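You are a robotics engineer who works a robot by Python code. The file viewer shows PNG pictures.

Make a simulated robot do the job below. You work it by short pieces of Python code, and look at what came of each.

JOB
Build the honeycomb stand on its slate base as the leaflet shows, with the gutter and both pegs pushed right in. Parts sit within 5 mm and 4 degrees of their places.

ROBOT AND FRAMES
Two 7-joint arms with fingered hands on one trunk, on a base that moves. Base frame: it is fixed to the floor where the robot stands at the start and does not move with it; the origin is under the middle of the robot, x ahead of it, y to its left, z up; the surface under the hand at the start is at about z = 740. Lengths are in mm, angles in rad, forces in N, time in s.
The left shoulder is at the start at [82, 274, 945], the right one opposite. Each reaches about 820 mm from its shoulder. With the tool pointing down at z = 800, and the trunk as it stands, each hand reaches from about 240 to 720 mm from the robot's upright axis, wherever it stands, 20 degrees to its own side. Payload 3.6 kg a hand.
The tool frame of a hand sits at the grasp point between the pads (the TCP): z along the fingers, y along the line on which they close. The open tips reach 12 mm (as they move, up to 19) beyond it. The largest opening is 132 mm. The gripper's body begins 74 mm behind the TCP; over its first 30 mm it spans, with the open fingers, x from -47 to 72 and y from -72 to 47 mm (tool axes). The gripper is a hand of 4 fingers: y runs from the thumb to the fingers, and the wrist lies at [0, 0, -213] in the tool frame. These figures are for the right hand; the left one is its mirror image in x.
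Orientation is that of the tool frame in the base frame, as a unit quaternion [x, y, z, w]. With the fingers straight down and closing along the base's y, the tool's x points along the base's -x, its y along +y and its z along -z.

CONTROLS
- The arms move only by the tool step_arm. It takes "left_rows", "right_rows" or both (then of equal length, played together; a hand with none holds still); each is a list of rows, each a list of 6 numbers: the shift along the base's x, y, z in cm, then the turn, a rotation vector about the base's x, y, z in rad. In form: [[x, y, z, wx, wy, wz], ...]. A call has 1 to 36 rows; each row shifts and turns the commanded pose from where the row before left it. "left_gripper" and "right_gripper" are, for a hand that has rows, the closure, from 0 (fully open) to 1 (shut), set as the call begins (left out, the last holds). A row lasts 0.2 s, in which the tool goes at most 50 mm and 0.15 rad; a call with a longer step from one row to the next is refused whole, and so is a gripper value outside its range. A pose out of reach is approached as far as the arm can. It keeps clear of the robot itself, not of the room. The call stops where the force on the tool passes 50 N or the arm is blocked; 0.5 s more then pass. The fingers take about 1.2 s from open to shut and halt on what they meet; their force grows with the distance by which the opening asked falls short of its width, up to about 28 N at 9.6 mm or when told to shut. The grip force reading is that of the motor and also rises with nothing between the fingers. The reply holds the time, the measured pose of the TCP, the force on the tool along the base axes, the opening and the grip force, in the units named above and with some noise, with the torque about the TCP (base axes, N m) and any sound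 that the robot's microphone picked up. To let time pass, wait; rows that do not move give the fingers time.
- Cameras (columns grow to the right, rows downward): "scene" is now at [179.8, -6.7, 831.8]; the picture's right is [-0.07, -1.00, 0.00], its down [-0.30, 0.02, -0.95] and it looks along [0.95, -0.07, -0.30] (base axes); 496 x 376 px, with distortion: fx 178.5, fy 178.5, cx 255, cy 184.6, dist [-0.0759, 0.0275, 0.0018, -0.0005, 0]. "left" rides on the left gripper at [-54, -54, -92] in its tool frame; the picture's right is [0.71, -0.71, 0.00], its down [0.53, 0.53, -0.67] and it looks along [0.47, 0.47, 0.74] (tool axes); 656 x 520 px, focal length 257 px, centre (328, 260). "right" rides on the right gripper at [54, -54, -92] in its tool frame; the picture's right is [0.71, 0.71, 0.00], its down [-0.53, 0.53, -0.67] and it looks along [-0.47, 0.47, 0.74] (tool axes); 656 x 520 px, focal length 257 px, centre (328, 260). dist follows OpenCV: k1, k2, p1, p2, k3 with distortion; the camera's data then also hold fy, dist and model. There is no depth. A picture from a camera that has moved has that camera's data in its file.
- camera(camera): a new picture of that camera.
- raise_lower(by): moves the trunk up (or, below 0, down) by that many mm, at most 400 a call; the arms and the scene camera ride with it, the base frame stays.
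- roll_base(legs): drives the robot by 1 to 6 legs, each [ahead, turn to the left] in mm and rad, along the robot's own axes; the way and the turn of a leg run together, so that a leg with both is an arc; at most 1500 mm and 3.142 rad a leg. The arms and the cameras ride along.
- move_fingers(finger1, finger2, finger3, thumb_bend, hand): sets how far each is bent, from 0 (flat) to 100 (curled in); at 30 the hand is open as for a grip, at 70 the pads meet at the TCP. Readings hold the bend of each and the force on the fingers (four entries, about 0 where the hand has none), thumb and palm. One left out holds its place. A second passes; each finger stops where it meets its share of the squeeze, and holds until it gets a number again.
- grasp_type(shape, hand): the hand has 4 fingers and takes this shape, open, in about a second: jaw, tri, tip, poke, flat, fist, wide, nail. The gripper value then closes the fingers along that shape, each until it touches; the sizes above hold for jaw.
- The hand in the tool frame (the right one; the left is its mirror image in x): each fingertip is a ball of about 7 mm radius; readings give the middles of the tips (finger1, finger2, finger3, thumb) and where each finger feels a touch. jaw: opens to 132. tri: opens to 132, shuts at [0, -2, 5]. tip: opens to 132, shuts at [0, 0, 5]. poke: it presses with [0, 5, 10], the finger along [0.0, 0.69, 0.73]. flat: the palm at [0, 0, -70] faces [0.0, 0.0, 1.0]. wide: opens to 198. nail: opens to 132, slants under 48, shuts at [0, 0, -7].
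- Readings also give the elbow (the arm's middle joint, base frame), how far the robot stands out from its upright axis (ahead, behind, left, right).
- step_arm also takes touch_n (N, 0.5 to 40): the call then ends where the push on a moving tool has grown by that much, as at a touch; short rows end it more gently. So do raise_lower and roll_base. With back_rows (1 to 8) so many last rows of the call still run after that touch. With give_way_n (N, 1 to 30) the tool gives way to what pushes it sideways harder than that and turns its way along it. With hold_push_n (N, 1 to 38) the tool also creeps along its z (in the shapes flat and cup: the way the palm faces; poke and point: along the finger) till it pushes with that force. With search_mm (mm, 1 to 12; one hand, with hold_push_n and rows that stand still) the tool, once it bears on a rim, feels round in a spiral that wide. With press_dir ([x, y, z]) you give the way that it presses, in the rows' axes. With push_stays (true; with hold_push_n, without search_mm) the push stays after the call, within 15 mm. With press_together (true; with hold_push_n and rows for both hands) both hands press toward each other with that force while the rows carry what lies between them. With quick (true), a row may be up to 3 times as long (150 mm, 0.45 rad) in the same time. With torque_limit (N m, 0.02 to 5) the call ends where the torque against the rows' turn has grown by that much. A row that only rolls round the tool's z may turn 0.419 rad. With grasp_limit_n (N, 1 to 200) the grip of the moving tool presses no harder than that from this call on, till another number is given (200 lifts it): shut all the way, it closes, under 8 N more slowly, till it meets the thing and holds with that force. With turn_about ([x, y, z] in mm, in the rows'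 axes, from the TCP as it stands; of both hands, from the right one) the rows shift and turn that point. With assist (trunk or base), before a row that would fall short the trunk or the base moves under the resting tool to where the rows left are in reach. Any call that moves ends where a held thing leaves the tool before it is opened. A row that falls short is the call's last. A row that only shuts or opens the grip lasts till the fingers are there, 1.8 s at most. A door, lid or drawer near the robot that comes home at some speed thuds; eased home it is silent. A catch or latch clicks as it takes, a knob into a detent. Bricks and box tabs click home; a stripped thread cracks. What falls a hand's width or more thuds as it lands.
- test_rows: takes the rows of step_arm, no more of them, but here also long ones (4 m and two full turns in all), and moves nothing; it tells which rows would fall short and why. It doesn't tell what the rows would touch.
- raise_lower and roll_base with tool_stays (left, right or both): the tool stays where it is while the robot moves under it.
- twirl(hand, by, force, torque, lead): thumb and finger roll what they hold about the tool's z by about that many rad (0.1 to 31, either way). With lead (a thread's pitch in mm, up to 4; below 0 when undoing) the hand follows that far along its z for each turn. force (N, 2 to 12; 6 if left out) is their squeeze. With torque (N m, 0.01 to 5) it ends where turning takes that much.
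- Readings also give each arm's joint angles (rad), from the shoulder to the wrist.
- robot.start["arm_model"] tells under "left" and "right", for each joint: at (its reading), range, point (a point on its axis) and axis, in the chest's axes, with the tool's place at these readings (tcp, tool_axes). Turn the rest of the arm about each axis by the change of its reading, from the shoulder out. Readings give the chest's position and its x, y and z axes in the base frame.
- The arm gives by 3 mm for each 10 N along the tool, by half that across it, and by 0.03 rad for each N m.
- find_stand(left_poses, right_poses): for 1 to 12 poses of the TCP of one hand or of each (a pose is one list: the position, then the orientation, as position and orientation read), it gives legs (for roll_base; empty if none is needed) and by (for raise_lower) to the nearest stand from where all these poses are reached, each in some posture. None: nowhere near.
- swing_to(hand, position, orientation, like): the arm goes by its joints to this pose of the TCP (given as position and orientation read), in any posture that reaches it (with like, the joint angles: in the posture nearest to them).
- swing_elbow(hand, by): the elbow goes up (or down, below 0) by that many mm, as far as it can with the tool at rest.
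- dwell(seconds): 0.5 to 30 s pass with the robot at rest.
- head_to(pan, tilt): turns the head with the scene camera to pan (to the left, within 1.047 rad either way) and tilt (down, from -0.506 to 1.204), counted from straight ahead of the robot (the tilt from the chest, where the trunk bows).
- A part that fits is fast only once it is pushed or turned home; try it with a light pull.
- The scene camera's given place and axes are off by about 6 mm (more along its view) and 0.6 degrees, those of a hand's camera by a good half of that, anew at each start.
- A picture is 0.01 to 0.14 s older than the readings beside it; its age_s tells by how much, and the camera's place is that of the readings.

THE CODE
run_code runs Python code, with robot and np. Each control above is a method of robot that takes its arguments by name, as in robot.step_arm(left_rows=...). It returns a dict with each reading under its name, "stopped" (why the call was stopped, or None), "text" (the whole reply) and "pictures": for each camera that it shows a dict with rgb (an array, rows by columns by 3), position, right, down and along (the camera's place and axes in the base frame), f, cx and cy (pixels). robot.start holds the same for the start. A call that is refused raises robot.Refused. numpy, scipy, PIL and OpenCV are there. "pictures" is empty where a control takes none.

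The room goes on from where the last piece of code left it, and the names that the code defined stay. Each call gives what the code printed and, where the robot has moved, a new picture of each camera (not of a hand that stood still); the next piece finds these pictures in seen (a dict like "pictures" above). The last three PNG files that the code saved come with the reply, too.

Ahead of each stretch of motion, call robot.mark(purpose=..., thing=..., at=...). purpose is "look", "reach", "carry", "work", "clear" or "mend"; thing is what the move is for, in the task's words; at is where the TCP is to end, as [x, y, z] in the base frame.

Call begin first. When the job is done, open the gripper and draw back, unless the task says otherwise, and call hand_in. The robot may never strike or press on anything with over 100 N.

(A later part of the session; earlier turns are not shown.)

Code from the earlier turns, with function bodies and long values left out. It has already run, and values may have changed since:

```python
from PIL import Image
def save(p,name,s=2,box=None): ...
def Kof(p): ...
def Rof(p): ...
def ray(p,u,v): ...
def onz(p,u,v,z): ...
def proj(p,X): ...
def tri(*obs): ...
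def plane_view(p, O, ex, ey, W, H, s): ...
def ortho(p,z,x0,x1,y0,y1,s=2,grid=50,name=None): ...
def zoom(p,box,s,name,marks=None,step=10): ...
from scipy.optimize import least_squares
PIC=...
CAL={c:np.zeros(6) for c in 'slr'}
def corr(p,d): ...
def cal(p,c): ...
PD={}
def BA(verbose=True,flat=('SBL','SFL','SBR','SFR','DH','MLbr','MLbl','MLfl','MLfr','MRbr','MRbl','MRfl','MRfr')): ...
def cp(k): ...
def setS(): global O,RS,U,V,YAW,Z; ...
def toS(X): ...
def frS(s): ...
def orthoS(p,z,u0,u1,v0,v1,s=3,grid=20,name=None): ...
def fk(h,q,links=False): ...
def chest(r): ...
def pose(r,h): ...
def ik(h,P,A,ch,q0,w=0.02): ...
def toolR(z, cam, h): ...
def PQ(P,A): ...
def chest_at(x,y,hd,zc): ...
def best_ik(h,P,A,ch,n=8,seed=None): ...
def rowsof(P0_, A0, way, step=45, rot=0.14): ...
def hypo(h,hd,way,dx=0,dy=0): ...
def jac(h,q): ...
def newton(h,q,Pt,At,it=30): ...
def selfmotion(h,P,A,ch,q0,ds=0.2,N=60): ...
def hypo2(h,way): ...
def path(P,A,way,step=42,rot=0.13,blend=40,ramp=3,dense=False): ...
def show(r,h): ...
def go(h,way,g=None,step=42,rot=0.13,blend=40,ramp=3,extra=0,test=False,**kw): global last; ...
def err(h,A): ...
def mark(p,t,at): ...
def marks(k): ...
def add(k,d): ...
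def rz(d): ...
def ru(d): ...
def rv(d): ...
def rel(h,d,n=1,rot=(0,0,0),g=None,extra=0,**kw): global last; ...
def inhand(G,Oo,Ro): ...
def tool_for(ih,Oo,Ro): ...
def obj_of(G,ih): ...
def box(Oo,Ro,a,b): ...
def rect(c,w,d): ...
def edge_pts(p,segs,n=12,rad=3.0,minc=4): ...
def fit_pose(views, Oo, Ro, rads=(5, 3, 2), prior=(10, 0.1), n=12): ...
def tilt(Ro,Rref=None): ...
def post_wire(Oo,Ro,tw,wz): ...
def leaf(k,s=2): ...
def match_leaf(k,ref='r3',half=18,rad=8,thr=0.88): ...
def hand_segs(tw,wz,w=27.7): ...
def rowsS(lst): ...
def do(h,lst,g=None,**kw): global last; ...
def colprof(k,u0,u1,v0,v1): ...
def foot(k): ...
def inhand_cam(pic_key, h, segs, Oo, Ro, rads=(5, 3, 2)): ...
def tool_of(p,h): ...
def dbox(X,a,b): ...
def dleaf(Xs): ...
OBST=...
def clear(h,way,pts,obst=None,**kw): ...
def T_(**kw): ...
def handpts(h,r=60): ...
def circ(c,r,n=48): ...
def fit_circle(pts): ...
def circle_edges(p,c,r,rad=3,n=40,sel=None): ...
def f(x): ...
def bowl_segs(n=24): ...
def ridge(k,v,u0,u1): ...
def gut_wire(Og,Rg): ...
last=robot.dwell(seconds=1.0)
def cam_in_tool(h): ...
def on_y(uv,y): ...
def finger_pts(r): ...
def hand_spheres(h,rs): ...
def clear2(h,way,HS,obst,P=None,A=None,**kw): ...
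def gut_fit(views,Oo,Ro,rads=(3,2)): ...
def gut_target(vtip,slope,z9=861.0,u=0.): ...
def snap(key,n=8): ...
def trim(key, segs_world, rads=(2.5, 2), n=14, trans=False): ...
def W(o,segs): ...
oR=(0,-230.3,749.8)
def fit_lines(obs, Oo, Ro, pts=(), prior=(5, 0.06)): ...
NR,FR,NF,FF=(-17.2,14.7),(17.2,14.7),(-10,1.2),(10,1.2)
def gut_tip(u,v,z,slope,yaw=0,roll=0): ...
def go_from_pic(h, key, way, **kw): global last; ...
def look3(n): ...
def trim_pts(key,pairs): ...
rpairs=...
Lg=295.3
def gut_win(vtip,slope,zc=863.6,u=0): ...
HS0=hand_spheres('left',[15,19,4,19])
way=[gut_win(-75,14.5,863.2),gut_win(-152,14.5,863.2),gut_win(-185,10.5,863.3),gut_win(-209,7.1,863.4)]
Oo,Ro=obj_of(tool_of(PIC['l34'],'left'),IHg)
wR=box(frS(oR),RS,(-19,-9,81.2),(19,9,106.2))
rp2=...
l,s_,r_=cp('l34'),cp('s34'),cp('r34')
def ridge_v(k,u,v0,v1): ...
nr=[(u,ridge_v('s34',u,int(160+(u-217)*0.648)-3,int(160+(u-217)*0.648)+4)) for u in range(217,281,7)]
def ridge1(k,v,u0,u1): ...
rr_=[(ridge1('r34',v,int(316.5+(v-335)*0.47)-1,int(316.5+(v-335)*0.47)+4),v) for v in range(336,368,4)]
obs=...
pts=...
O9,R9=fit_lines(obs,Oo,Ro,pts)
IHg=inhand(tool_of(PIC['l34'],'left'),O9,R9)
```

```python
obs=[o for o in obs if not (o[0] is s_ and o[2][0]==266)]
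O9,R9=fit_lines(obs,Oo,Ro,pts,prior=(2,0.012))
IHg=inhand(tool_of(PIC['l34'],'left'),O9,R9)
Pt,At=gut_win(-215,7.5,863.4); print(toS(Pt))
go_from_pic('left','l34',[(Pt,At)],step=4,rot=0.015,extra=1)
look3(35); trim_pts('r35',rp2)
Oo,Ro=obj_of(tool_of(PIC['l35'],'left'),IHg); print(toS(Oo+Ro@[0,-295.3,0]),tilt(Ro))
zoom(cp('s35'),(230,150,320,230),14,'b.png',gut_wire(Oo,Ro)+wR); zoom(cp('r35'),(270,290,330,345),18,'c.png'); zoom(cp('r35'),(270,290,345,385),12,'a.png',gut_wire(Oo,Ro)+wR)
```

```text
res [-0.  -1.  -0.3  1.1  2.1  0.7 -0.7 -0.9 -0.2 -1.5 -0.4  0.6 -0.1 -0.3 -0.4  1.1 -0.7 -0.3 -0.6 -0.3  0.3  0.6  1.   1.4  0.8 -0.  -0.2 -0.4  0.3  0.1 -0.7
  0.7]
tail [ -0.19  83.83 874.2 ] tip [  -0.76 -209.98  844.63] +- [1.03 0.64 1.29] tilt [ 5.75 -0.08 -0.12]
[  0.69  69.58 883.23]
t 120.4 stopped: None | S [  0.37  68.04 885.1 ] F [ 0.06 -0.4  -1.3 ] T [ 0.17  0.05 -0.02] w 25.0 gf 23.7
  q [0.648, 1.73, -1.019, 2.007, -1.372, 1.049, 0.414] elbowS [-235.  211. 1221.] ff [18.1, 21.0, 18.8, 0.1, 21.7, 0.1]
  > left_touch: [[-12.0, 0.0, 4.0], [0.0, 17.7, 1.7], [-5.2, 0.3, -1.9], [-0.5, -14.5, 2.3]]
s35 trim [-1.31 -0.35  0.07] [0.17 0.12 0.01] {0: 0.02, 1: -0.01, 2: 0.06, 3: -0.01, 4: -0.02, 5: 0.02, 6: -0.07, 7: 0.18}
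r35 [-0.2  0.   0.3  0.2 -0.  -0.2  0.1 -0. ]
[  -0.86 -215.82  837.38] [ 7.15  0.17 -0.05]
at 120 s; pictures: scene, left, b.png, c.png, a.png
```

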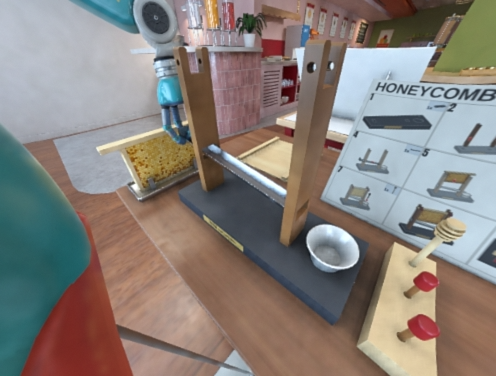

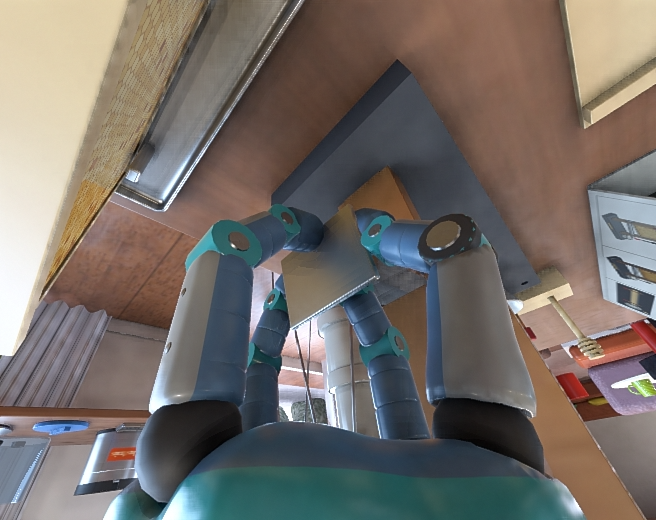

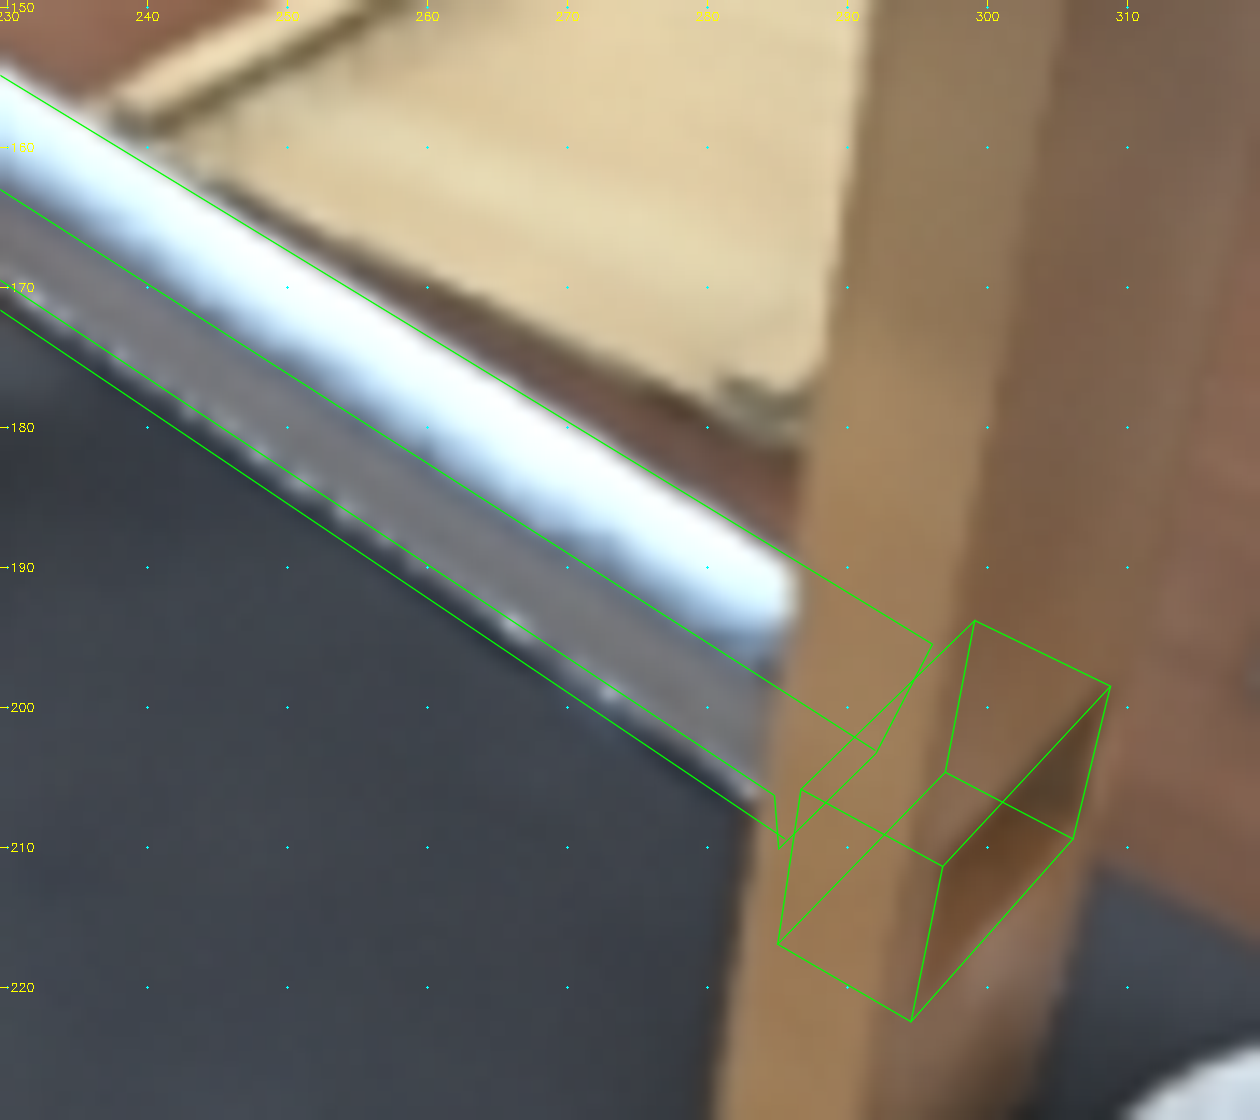

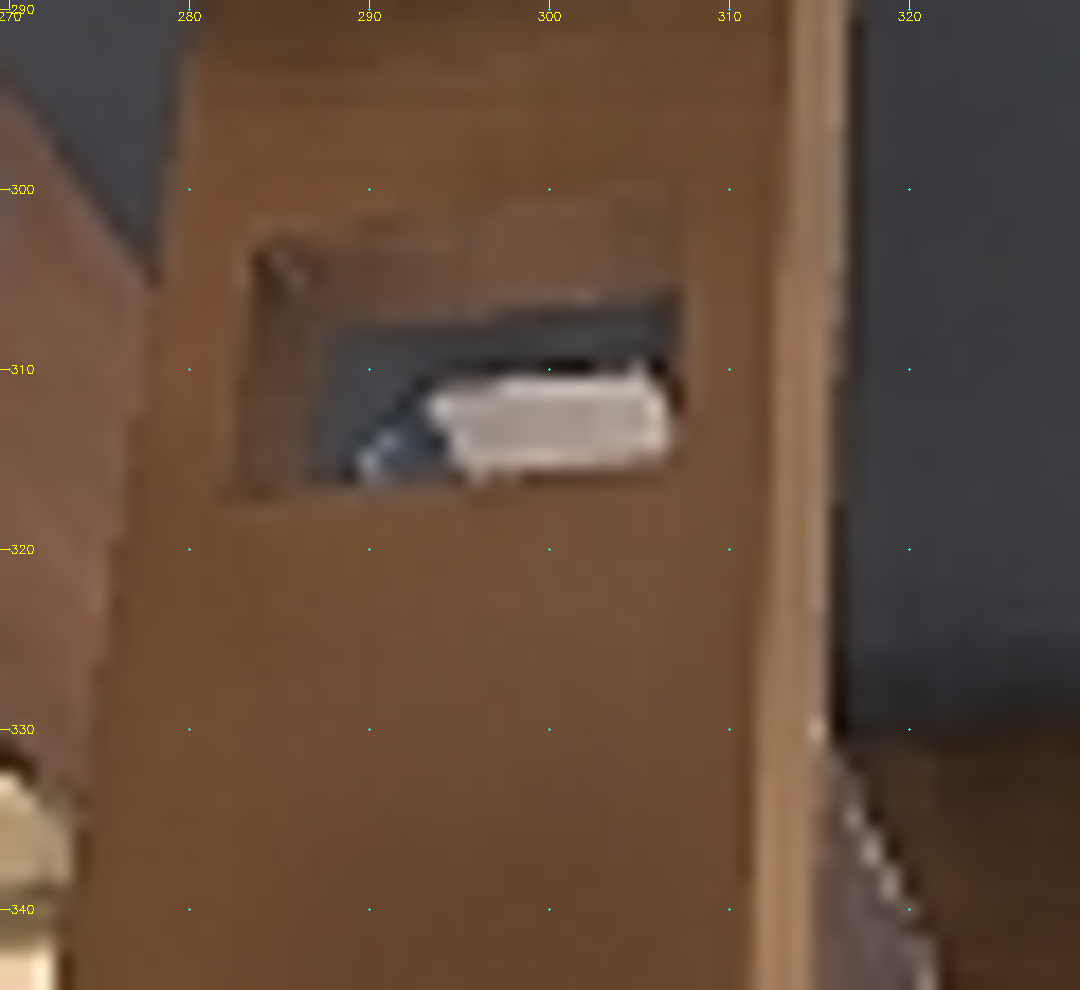

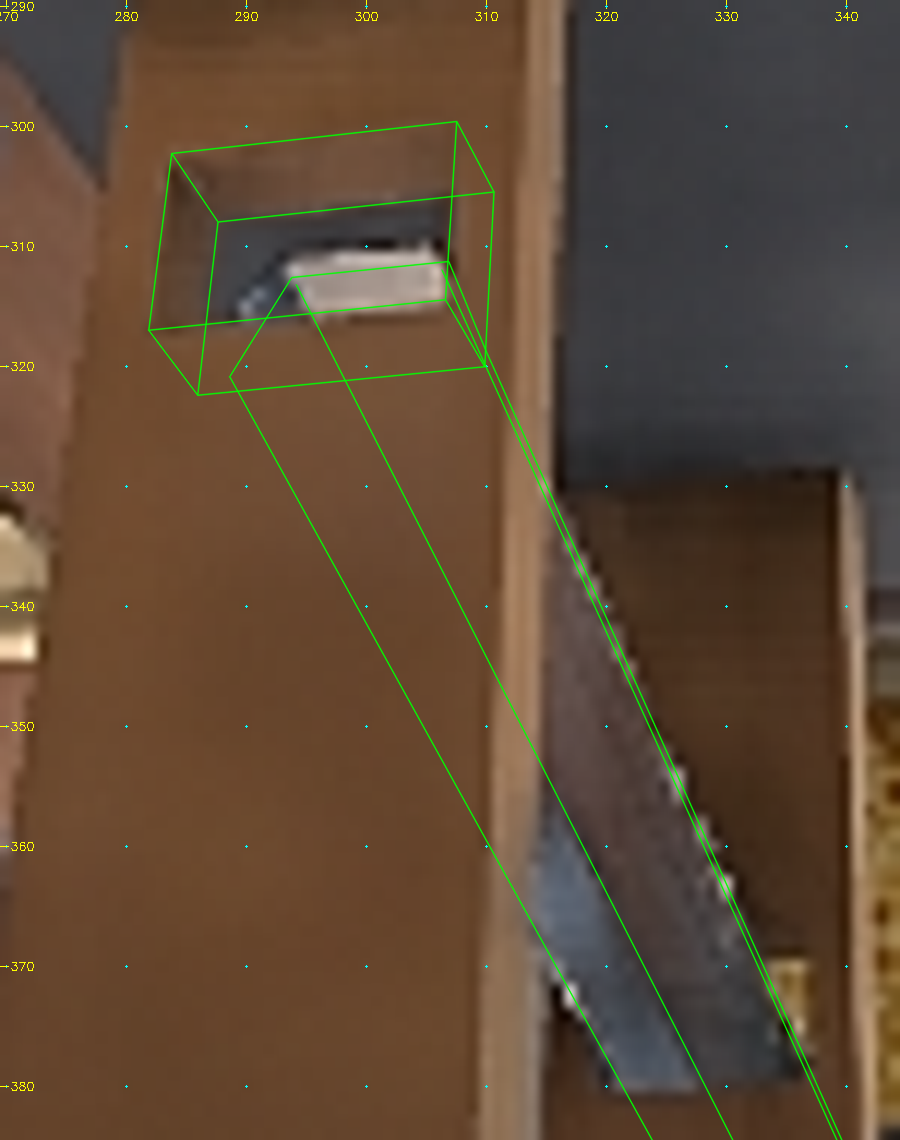

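```python
P,A=pose(last,'left')
for dv in (12,15,18): print(dv,clear2('left',[(P-V*dv,ru(-0.3)@A)],HS0,{'postL':OBST['postL']}))
X=toS(P-V*15+HS0[:,:3]@A.T); d=dbox(X,*OBST['postL'])-HS0[:,3]; print(HS0[np.argsort(d)[:3]],A[:,2]@RS)
do('left',[([0.1,-1,-0.4],1,(-0.3,0,-0.2)),([0,-14.5,-1.2],7)],touch_n=2.5)
look3(36); trim_pts('r36',rp2)
Oo,Ro=obj_of(tool_of(PIC['l36'],'left'),IHg); print(toS(Oo+Ro@[0,-295.3,0]),tilt(Ro))
zoom(cp('r36'),(270,290,330,345),16,'c.png',wR); zoom(cp('s36'),(140,0,240,170),6,'b.png')
```

```text
12 {'postL': 6.4}
15 {'postL': 3.4}
18 {'postL': 0.4}
[[ 38.     0.   -34.    10.  ]
 [ 38.     0.   -34.    10.  ]
 [ 37.75   0.   -43.5   10.25]] [-0.02 -0.19 -0.98]
t 122.5 stopped: None | S [  0.23  54.26 882.7 ] F [ 0.12 -0.79 -0.9 ] T [ 0.12  0.06 -0.01] w 25.0 gf 23.8
  q [0.656, 1.707, -1.018, 2.04, -1.407, 1.054, 0.476] elbowS [-233.  212. 1218.] ff [18.0, 20.8, 19.1, 0.0, 21.7, 0.0]
  > left_touch: [[-11.7, 0.6, 3.8], [0.2, 16.8, 2.1], [-6.8, 0.3, 0.0], [0.0, -15.5, 2.0]]
s36 trim [-1.18 -1.    0.  ] [0.06 0.1  0.03] {0: -0.04, 1: -0.01, 2: 0.17, 3: -0.11, 4: -0.07, 5: 0.07, 6: -0.07, 7: 0.2}
r36 [-0.2  0.   0.3  0.2 -0.  -0.2  0.1 -0. ]
[  -1.03 -231.48  834.81] [ 7.21  0.06 -0.12]
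at 123 s; pictures: scene, left, c.png, b.png
```

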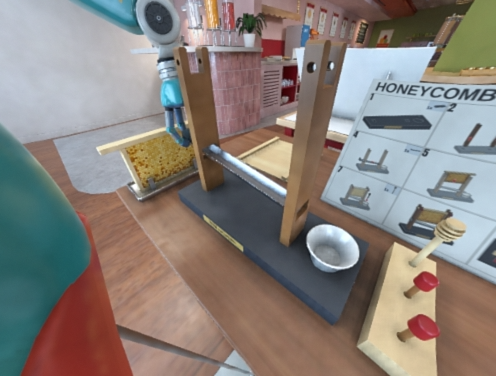

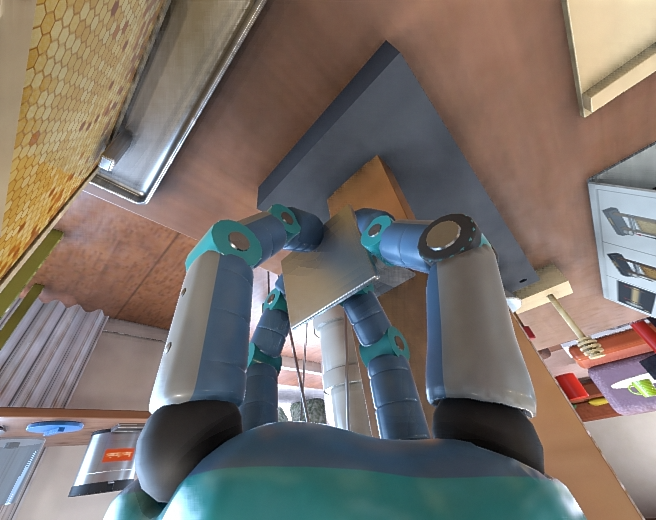

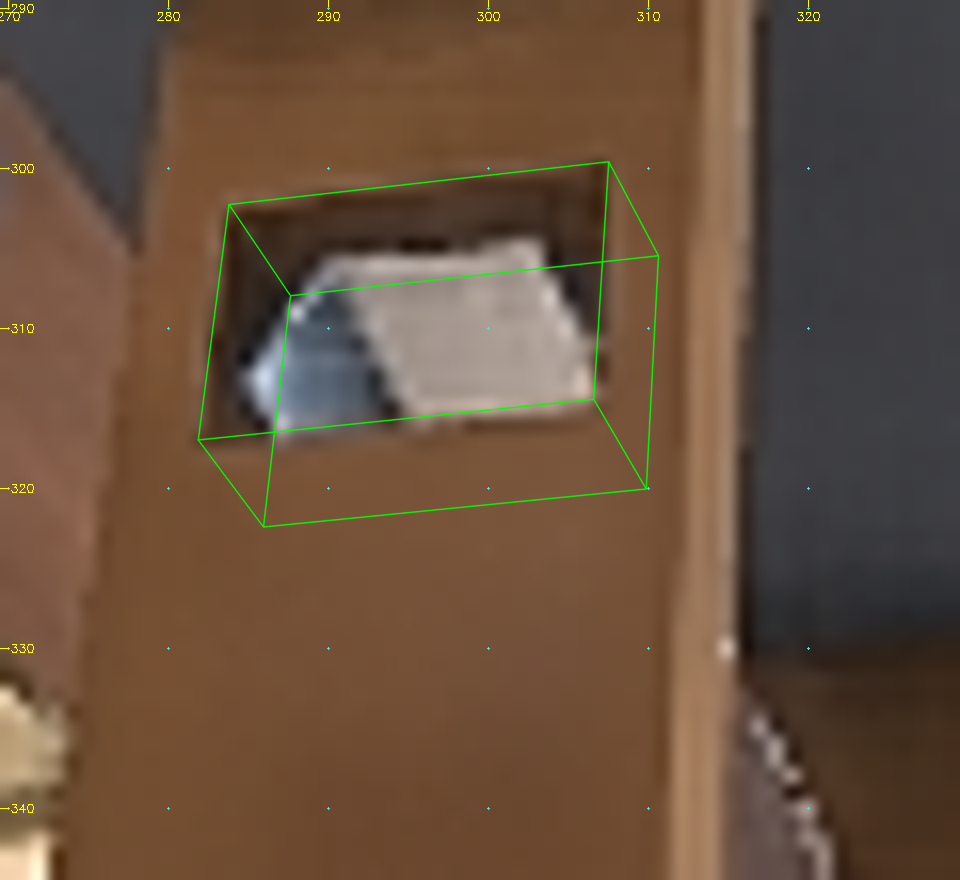

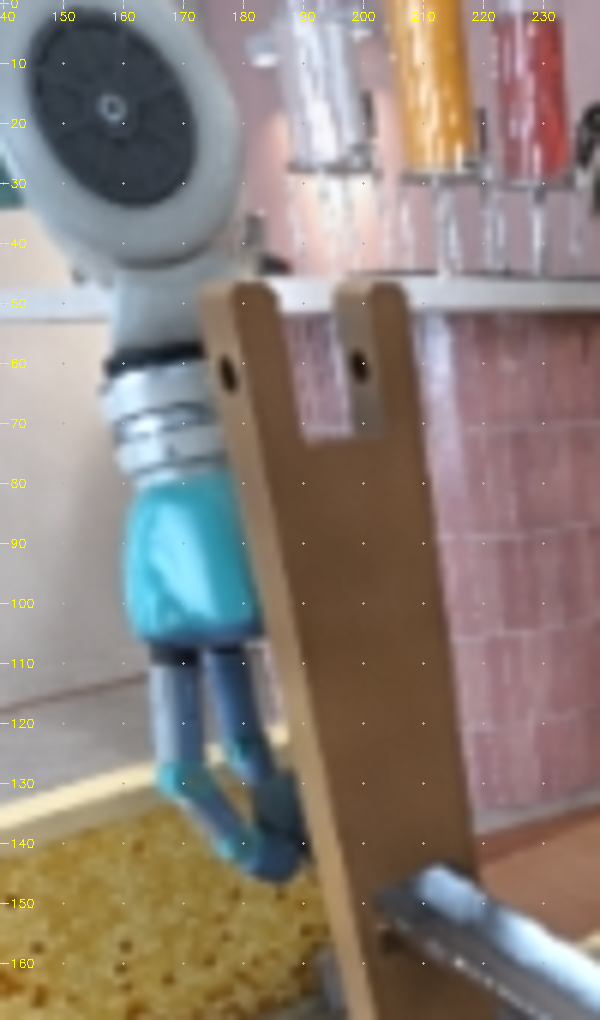

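```python
do('left',[([0,0.5,-3.3],2)])
last=robot.move_fingers(hand='left',finger1=54,thumb_bend=52,finger2=52,finger3=70)
show(last,'left'); print(last['left_fingertips'],last['left_bend'])
look3(37); trim_pts('r37',rp2)
zoom(cp('r37'),(270,290,330,345),12,'c.png',wR); zoom(cp('l37'),(200,150,480,400),4,'a.png',step=20)
```

```text
t 123.6 stopped: None | S [  1.02  54.38 879.5 ] F [ 0.25 -0.97 -1.3 ] T [ 0.14 -0.03 -0.04] w 25.0 gf 24.4
  q [0.653, 1.702, -1.019, 2.035, -1.412, 1.051, 0.475] elbowS [-230.  211. 1212.] ff [17.8, 20.8, 19.3, 0.1, 21.7, 0.0]
  > left_touch: [[-12.3, 0.6, 4.0], [-0.5, 16.8, 1.9], [-6.7, -0.2, -1.0], [-0.2, -15.6, 2.1]]
t 125.6 stopped: None | S [  1.52  55.06 878.5 ] F [-0.04 -0.41  0.4 ] T [-0.03 -0.01  0.06] w 33.0 gf 0.5
  q [0.649, 1.702, -1.019, 2.03, -1.405, 1.047, 0.466] elbowS [-230.  211. 1212.] ff [0.0, 0.0, 1.4, 0.0, 0.0, 0.1]
  > left_touch: [-, -, [9.1, -4.3, 15.5], -]
[[-34.4, 0.2, 2.3], [-0.4, 36.8, 4.2], [8.8, 0.0, 6.4], [-0.3, -34.1, 4.5]] [54.0, 52.0, 67.0, 52.0]
s37 trim [-1.24 -1.15  0.06] [0.03 0.15 0.05] {0: -0.03, 1: 0.01, 2: 0.08, 3: -0.05, 4: -0.07, 5: 0.06, 6: -0.09, 7: 0.24}
r37 [-0.2  0.   0.3  0.2 -0.  -0.2  0.1 -0. ]
at 126 s; pictures: scene, left, c.png, a.png
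```

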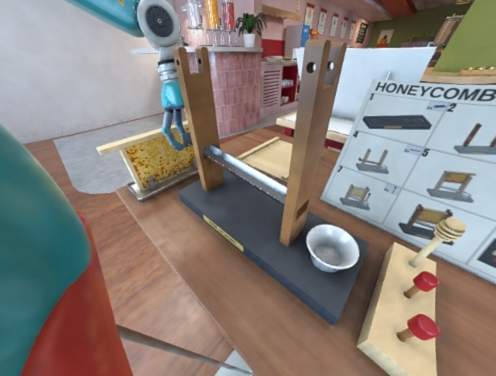

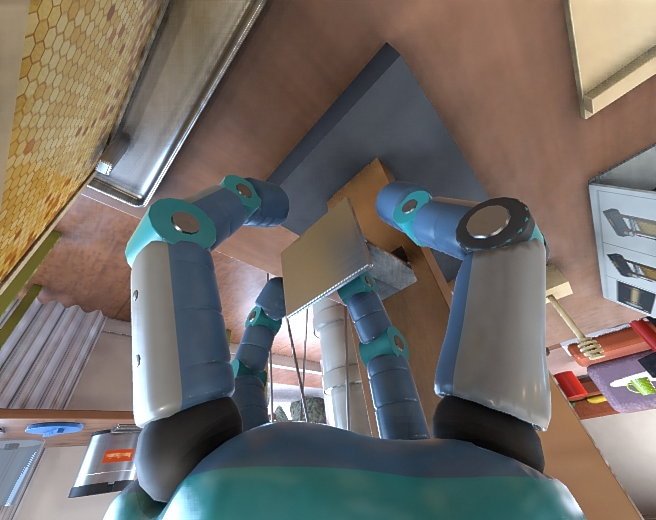

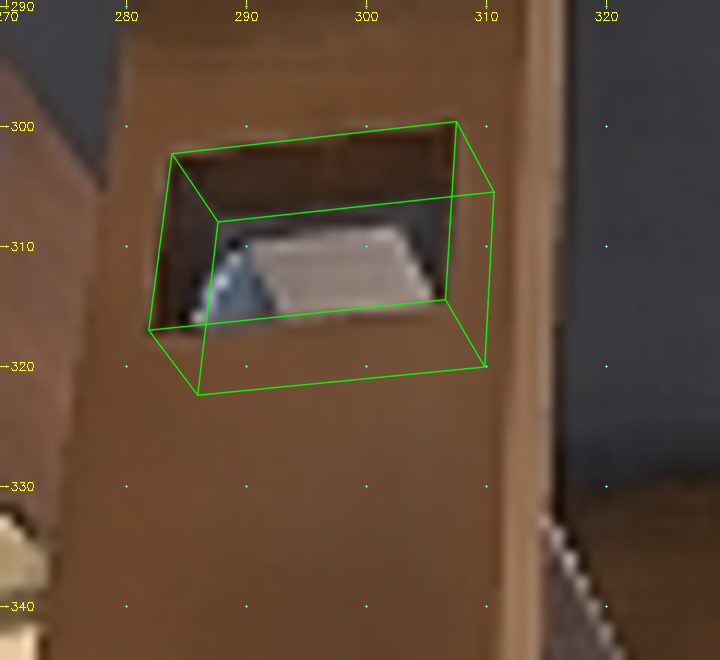

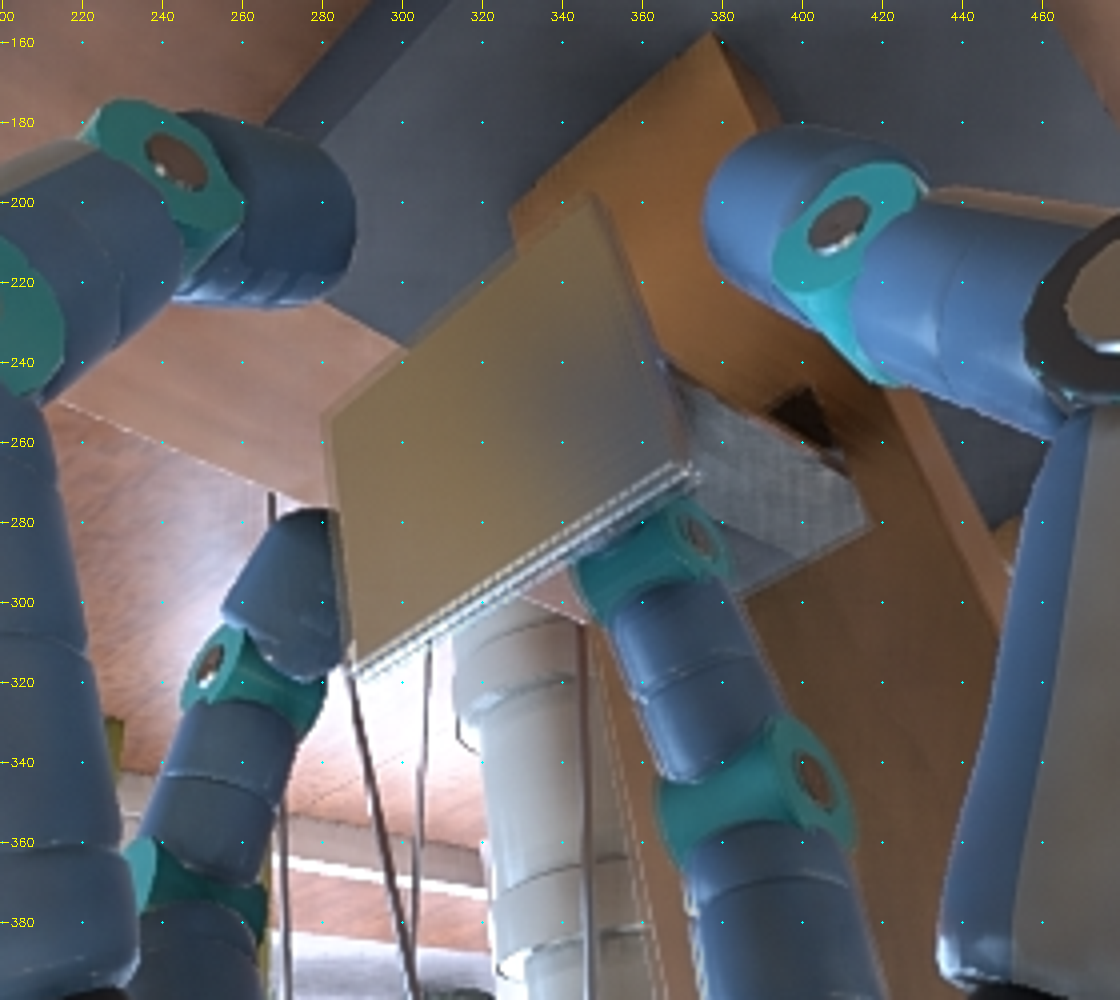

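```python
look3(38)
Image.fromarray(PIC['r38']['rgb']).resize((1312,1040),Image.LANCZOS).save('a.png')
Image.fromarray(PIC['l38']['rgb']).resize((1312,1040),Image.LANCZOS).save('b.png')
Image.fromarray(PIC['s38']['rgb']).resize((1488,1128),Image.LANCZOS).save('c.png')
```

```text
s38 trim [-1.24 -1.12  0.09] [0.02 0.15 0.04] {0: -0.03, 1: 0.01, 2: 0.09, 3: -0.0, 4: -0.08, 5: 0.06, 6: -0.11, 7: 0.24}
at 126 s; pictures: a.png, b.png, c.png
```

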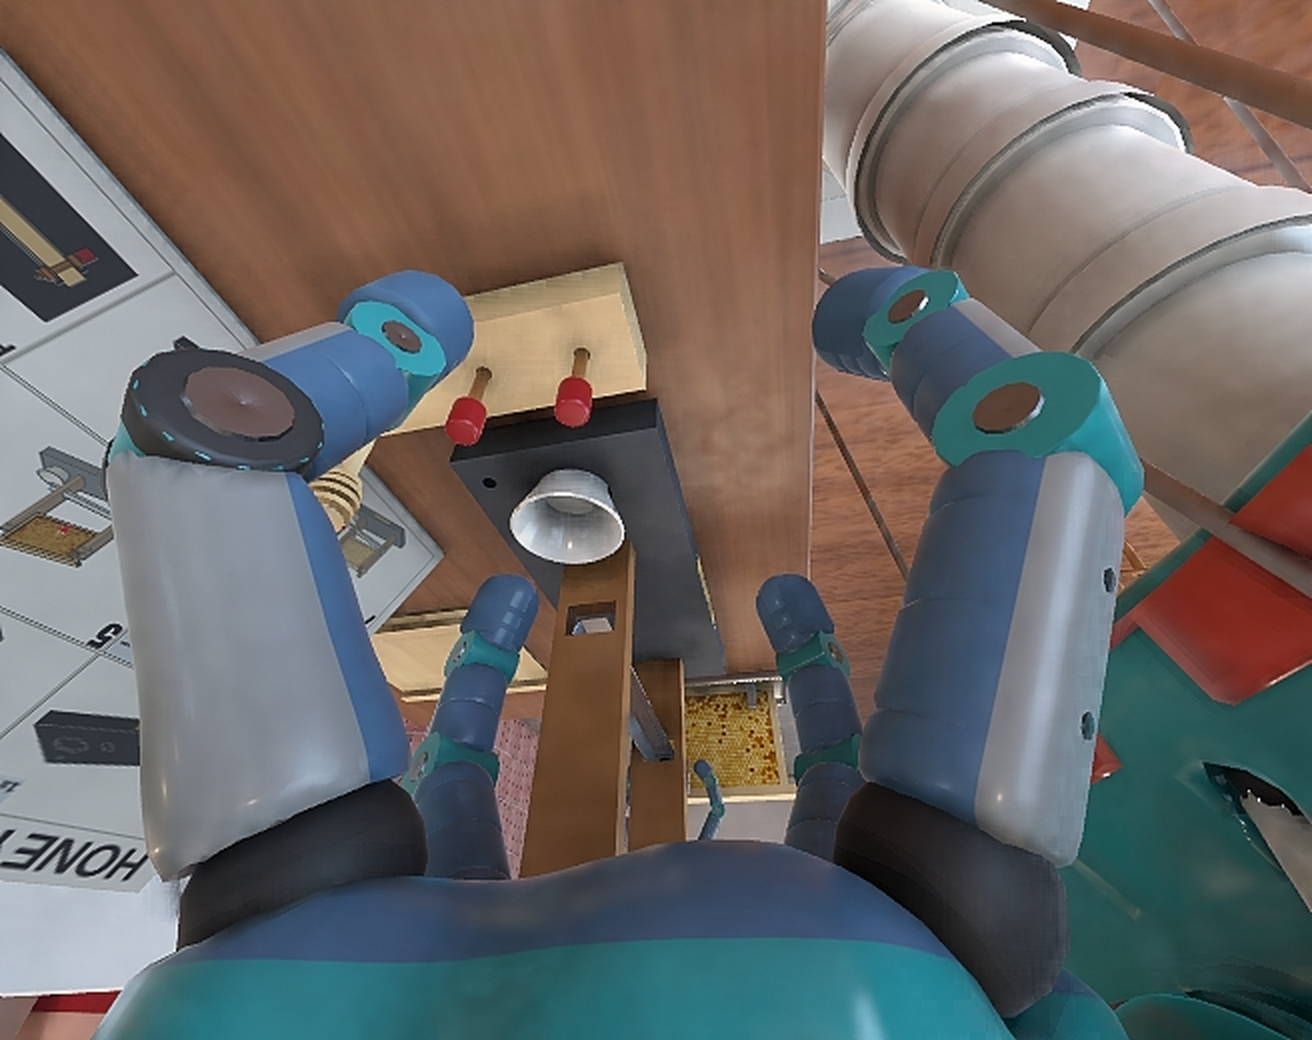

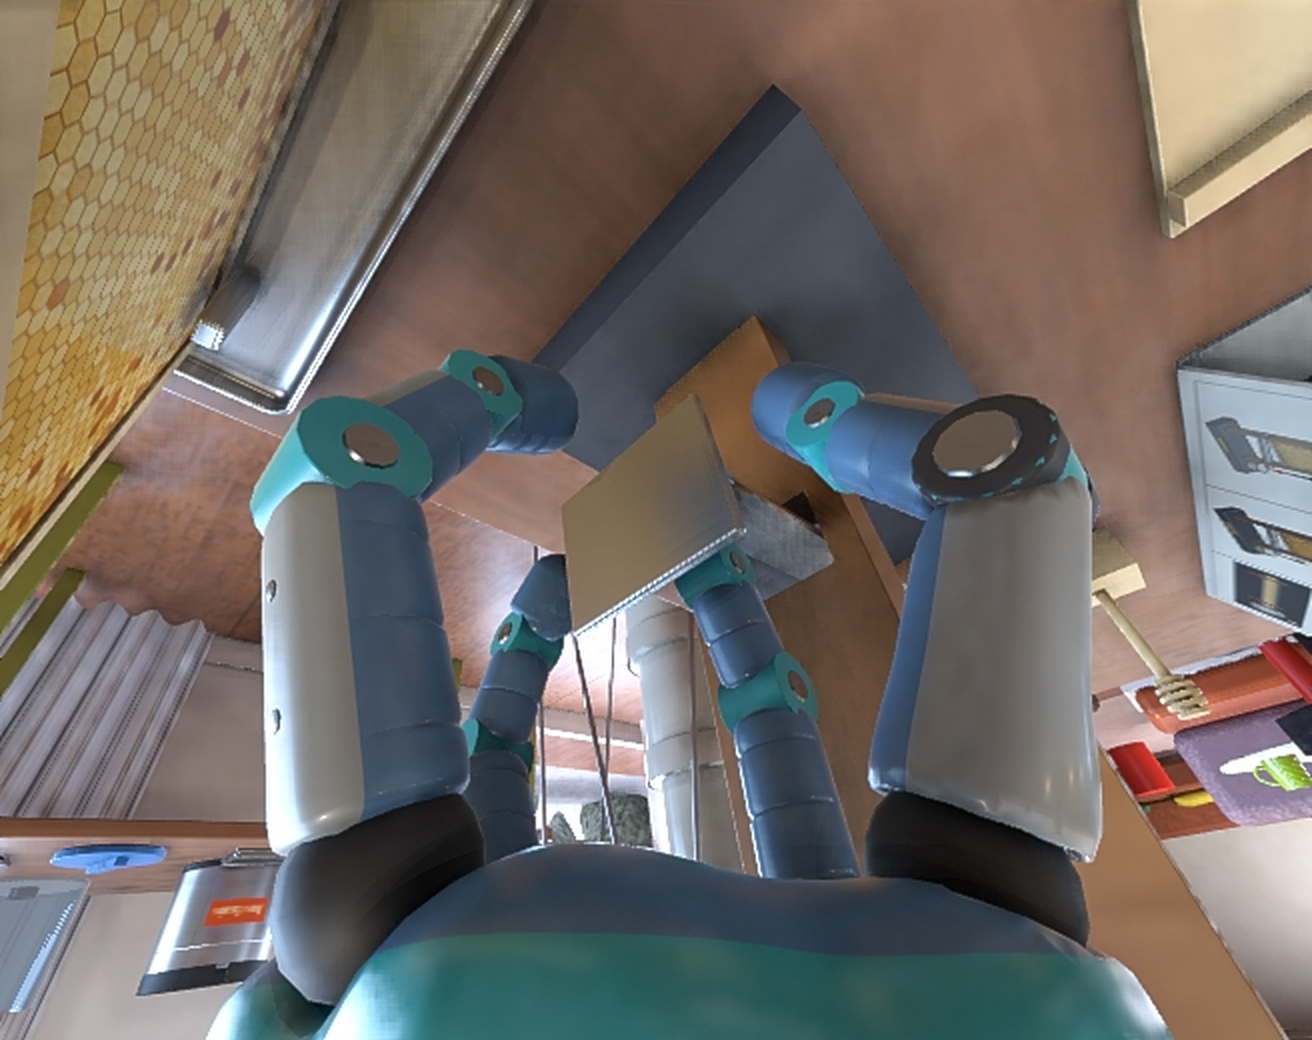

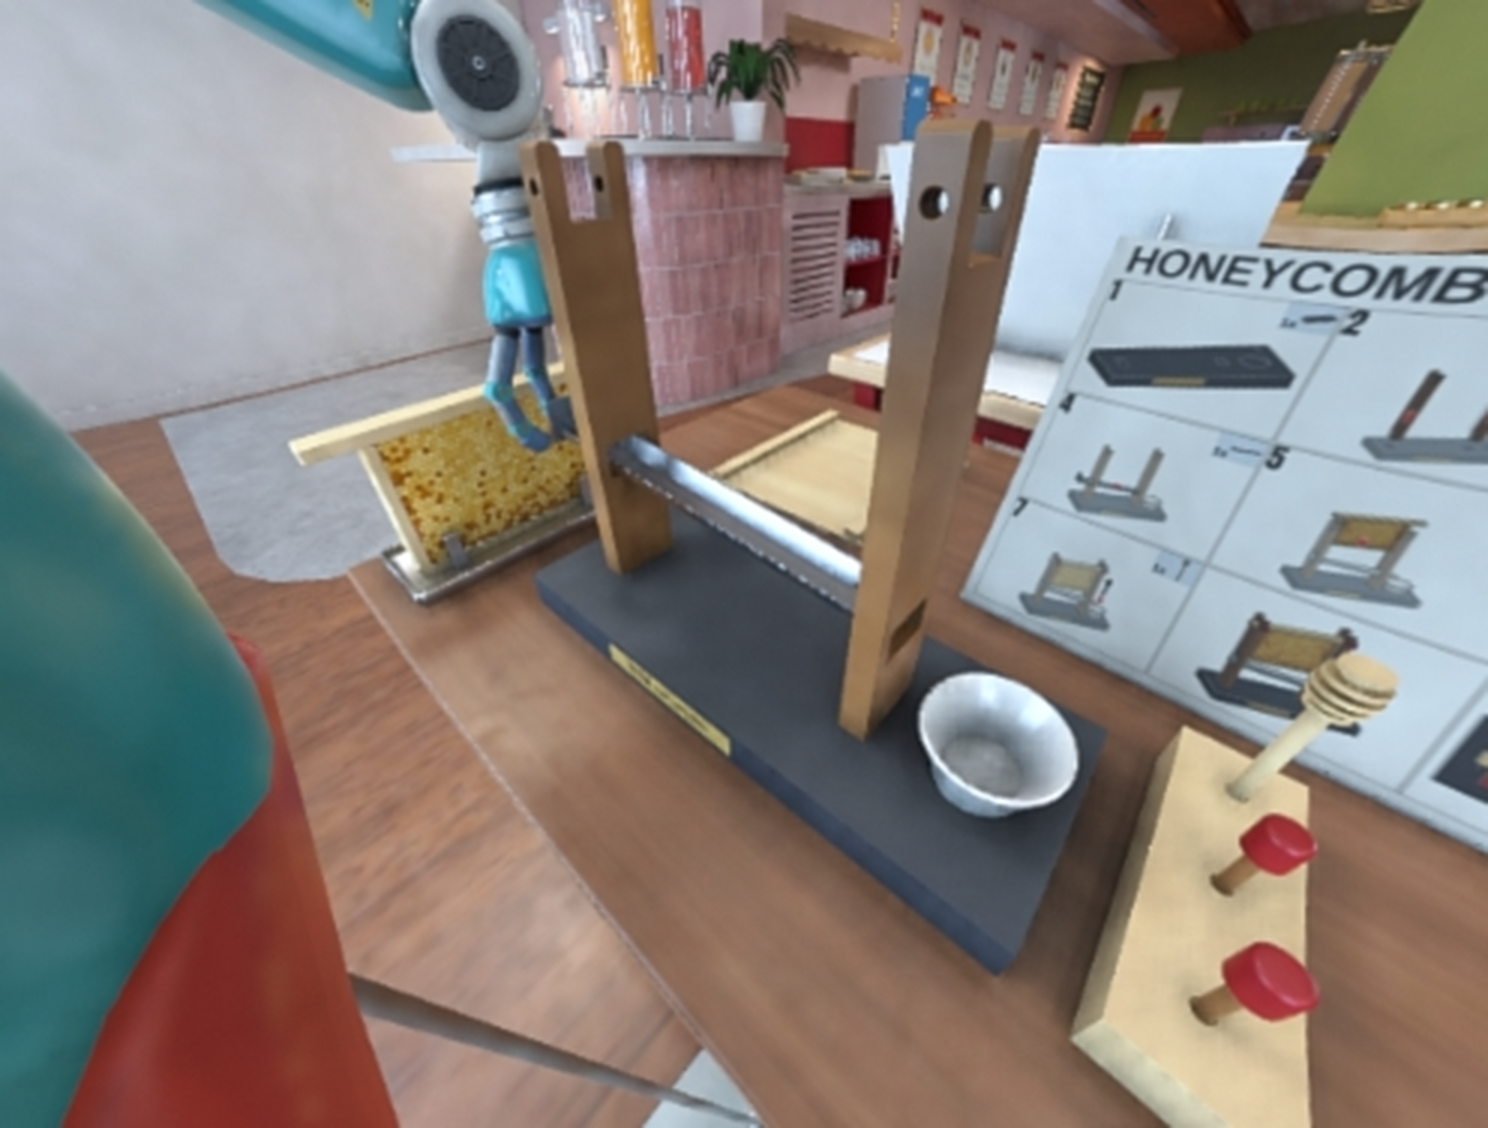

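```python
print(rp2)
trim_pts('r38',rp2)
snap('r38',8); trim_pts('r38',rp2)
zoom(cp('r38'),(270,290,330,345),16,'a.png',None)
zoom(cp('r36'),(270,290,330,345),16,'b.png',None)
zoom(cp('s38'),(180,130,320,230),9,'c.png',None)
```

```text
[((-19, -9, 858.6), (336.5, 366.5)), ((19, -221.3, 831), (287.3, 307.8)), ((-19, -239.3, 856), (306.6, 314.6)), ((19, -239.3, 856), (281.8, 317))]
r38 [-0.2  0.   0.3  0.2 -0.  -0.2  0.1 -0. ]
r38 [-0.2  0.   0.3  0.2 -0.  -0.2  0.1 -0. ]
at 126 s; pictures: a.png, b.png, c.png
```

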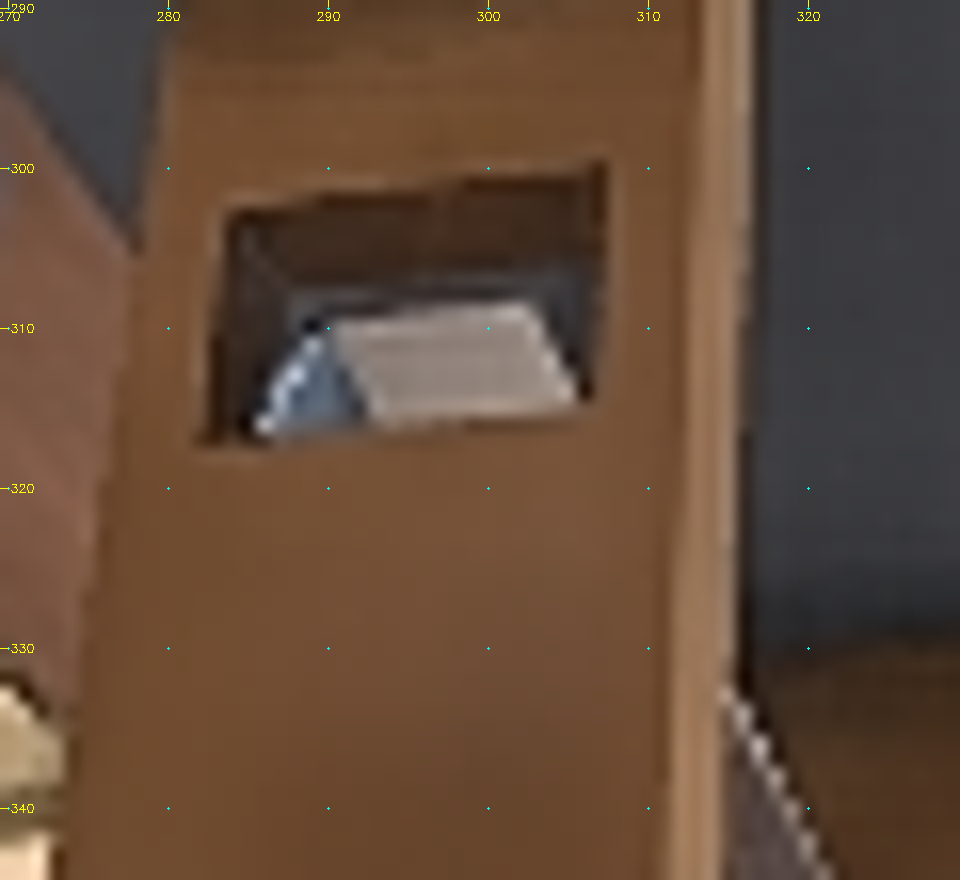

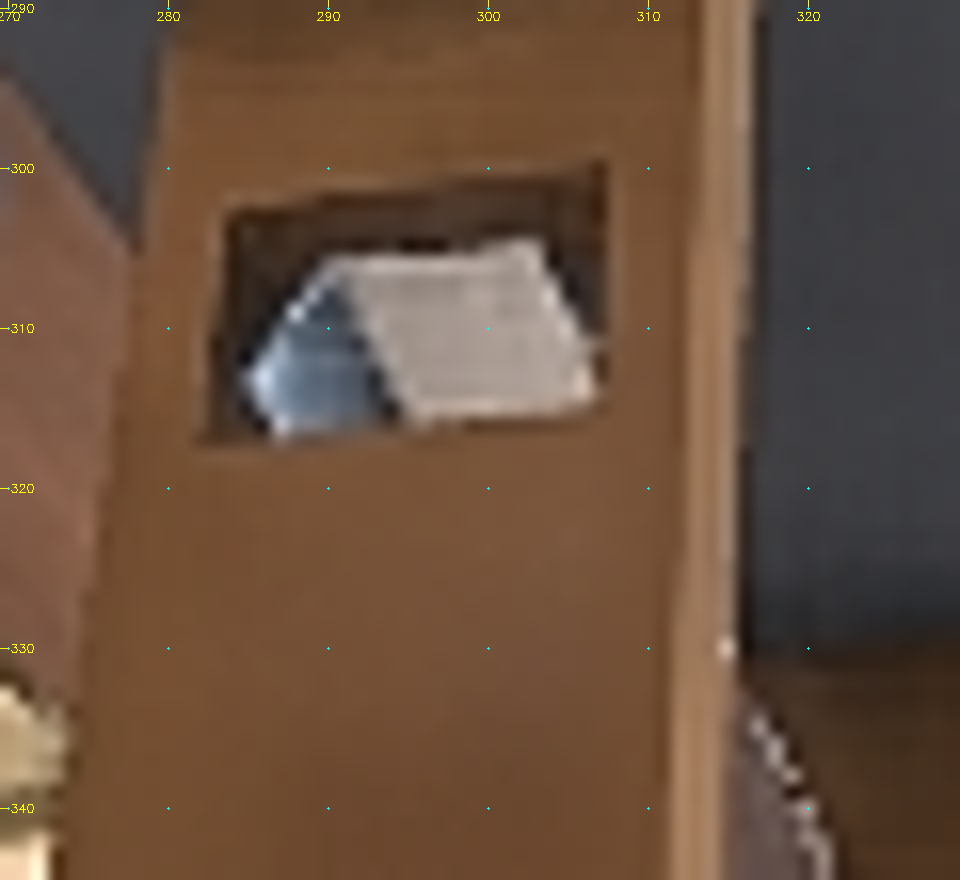

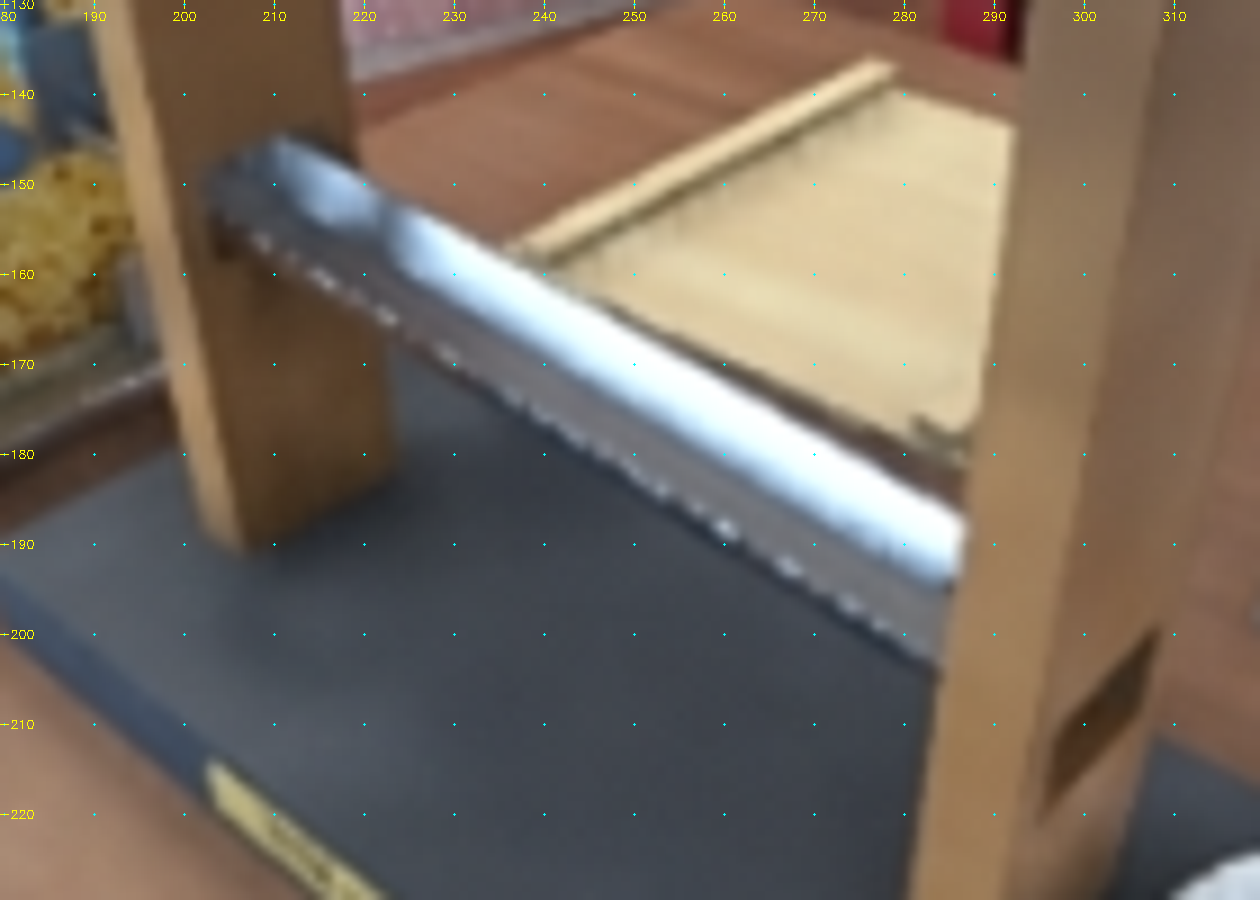

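```python
snap('l38',8)
zoom(cp('l38'),(270,180,430,330),8,'a.png',None)
```

```text
at 126 s; pictures: a.png
```

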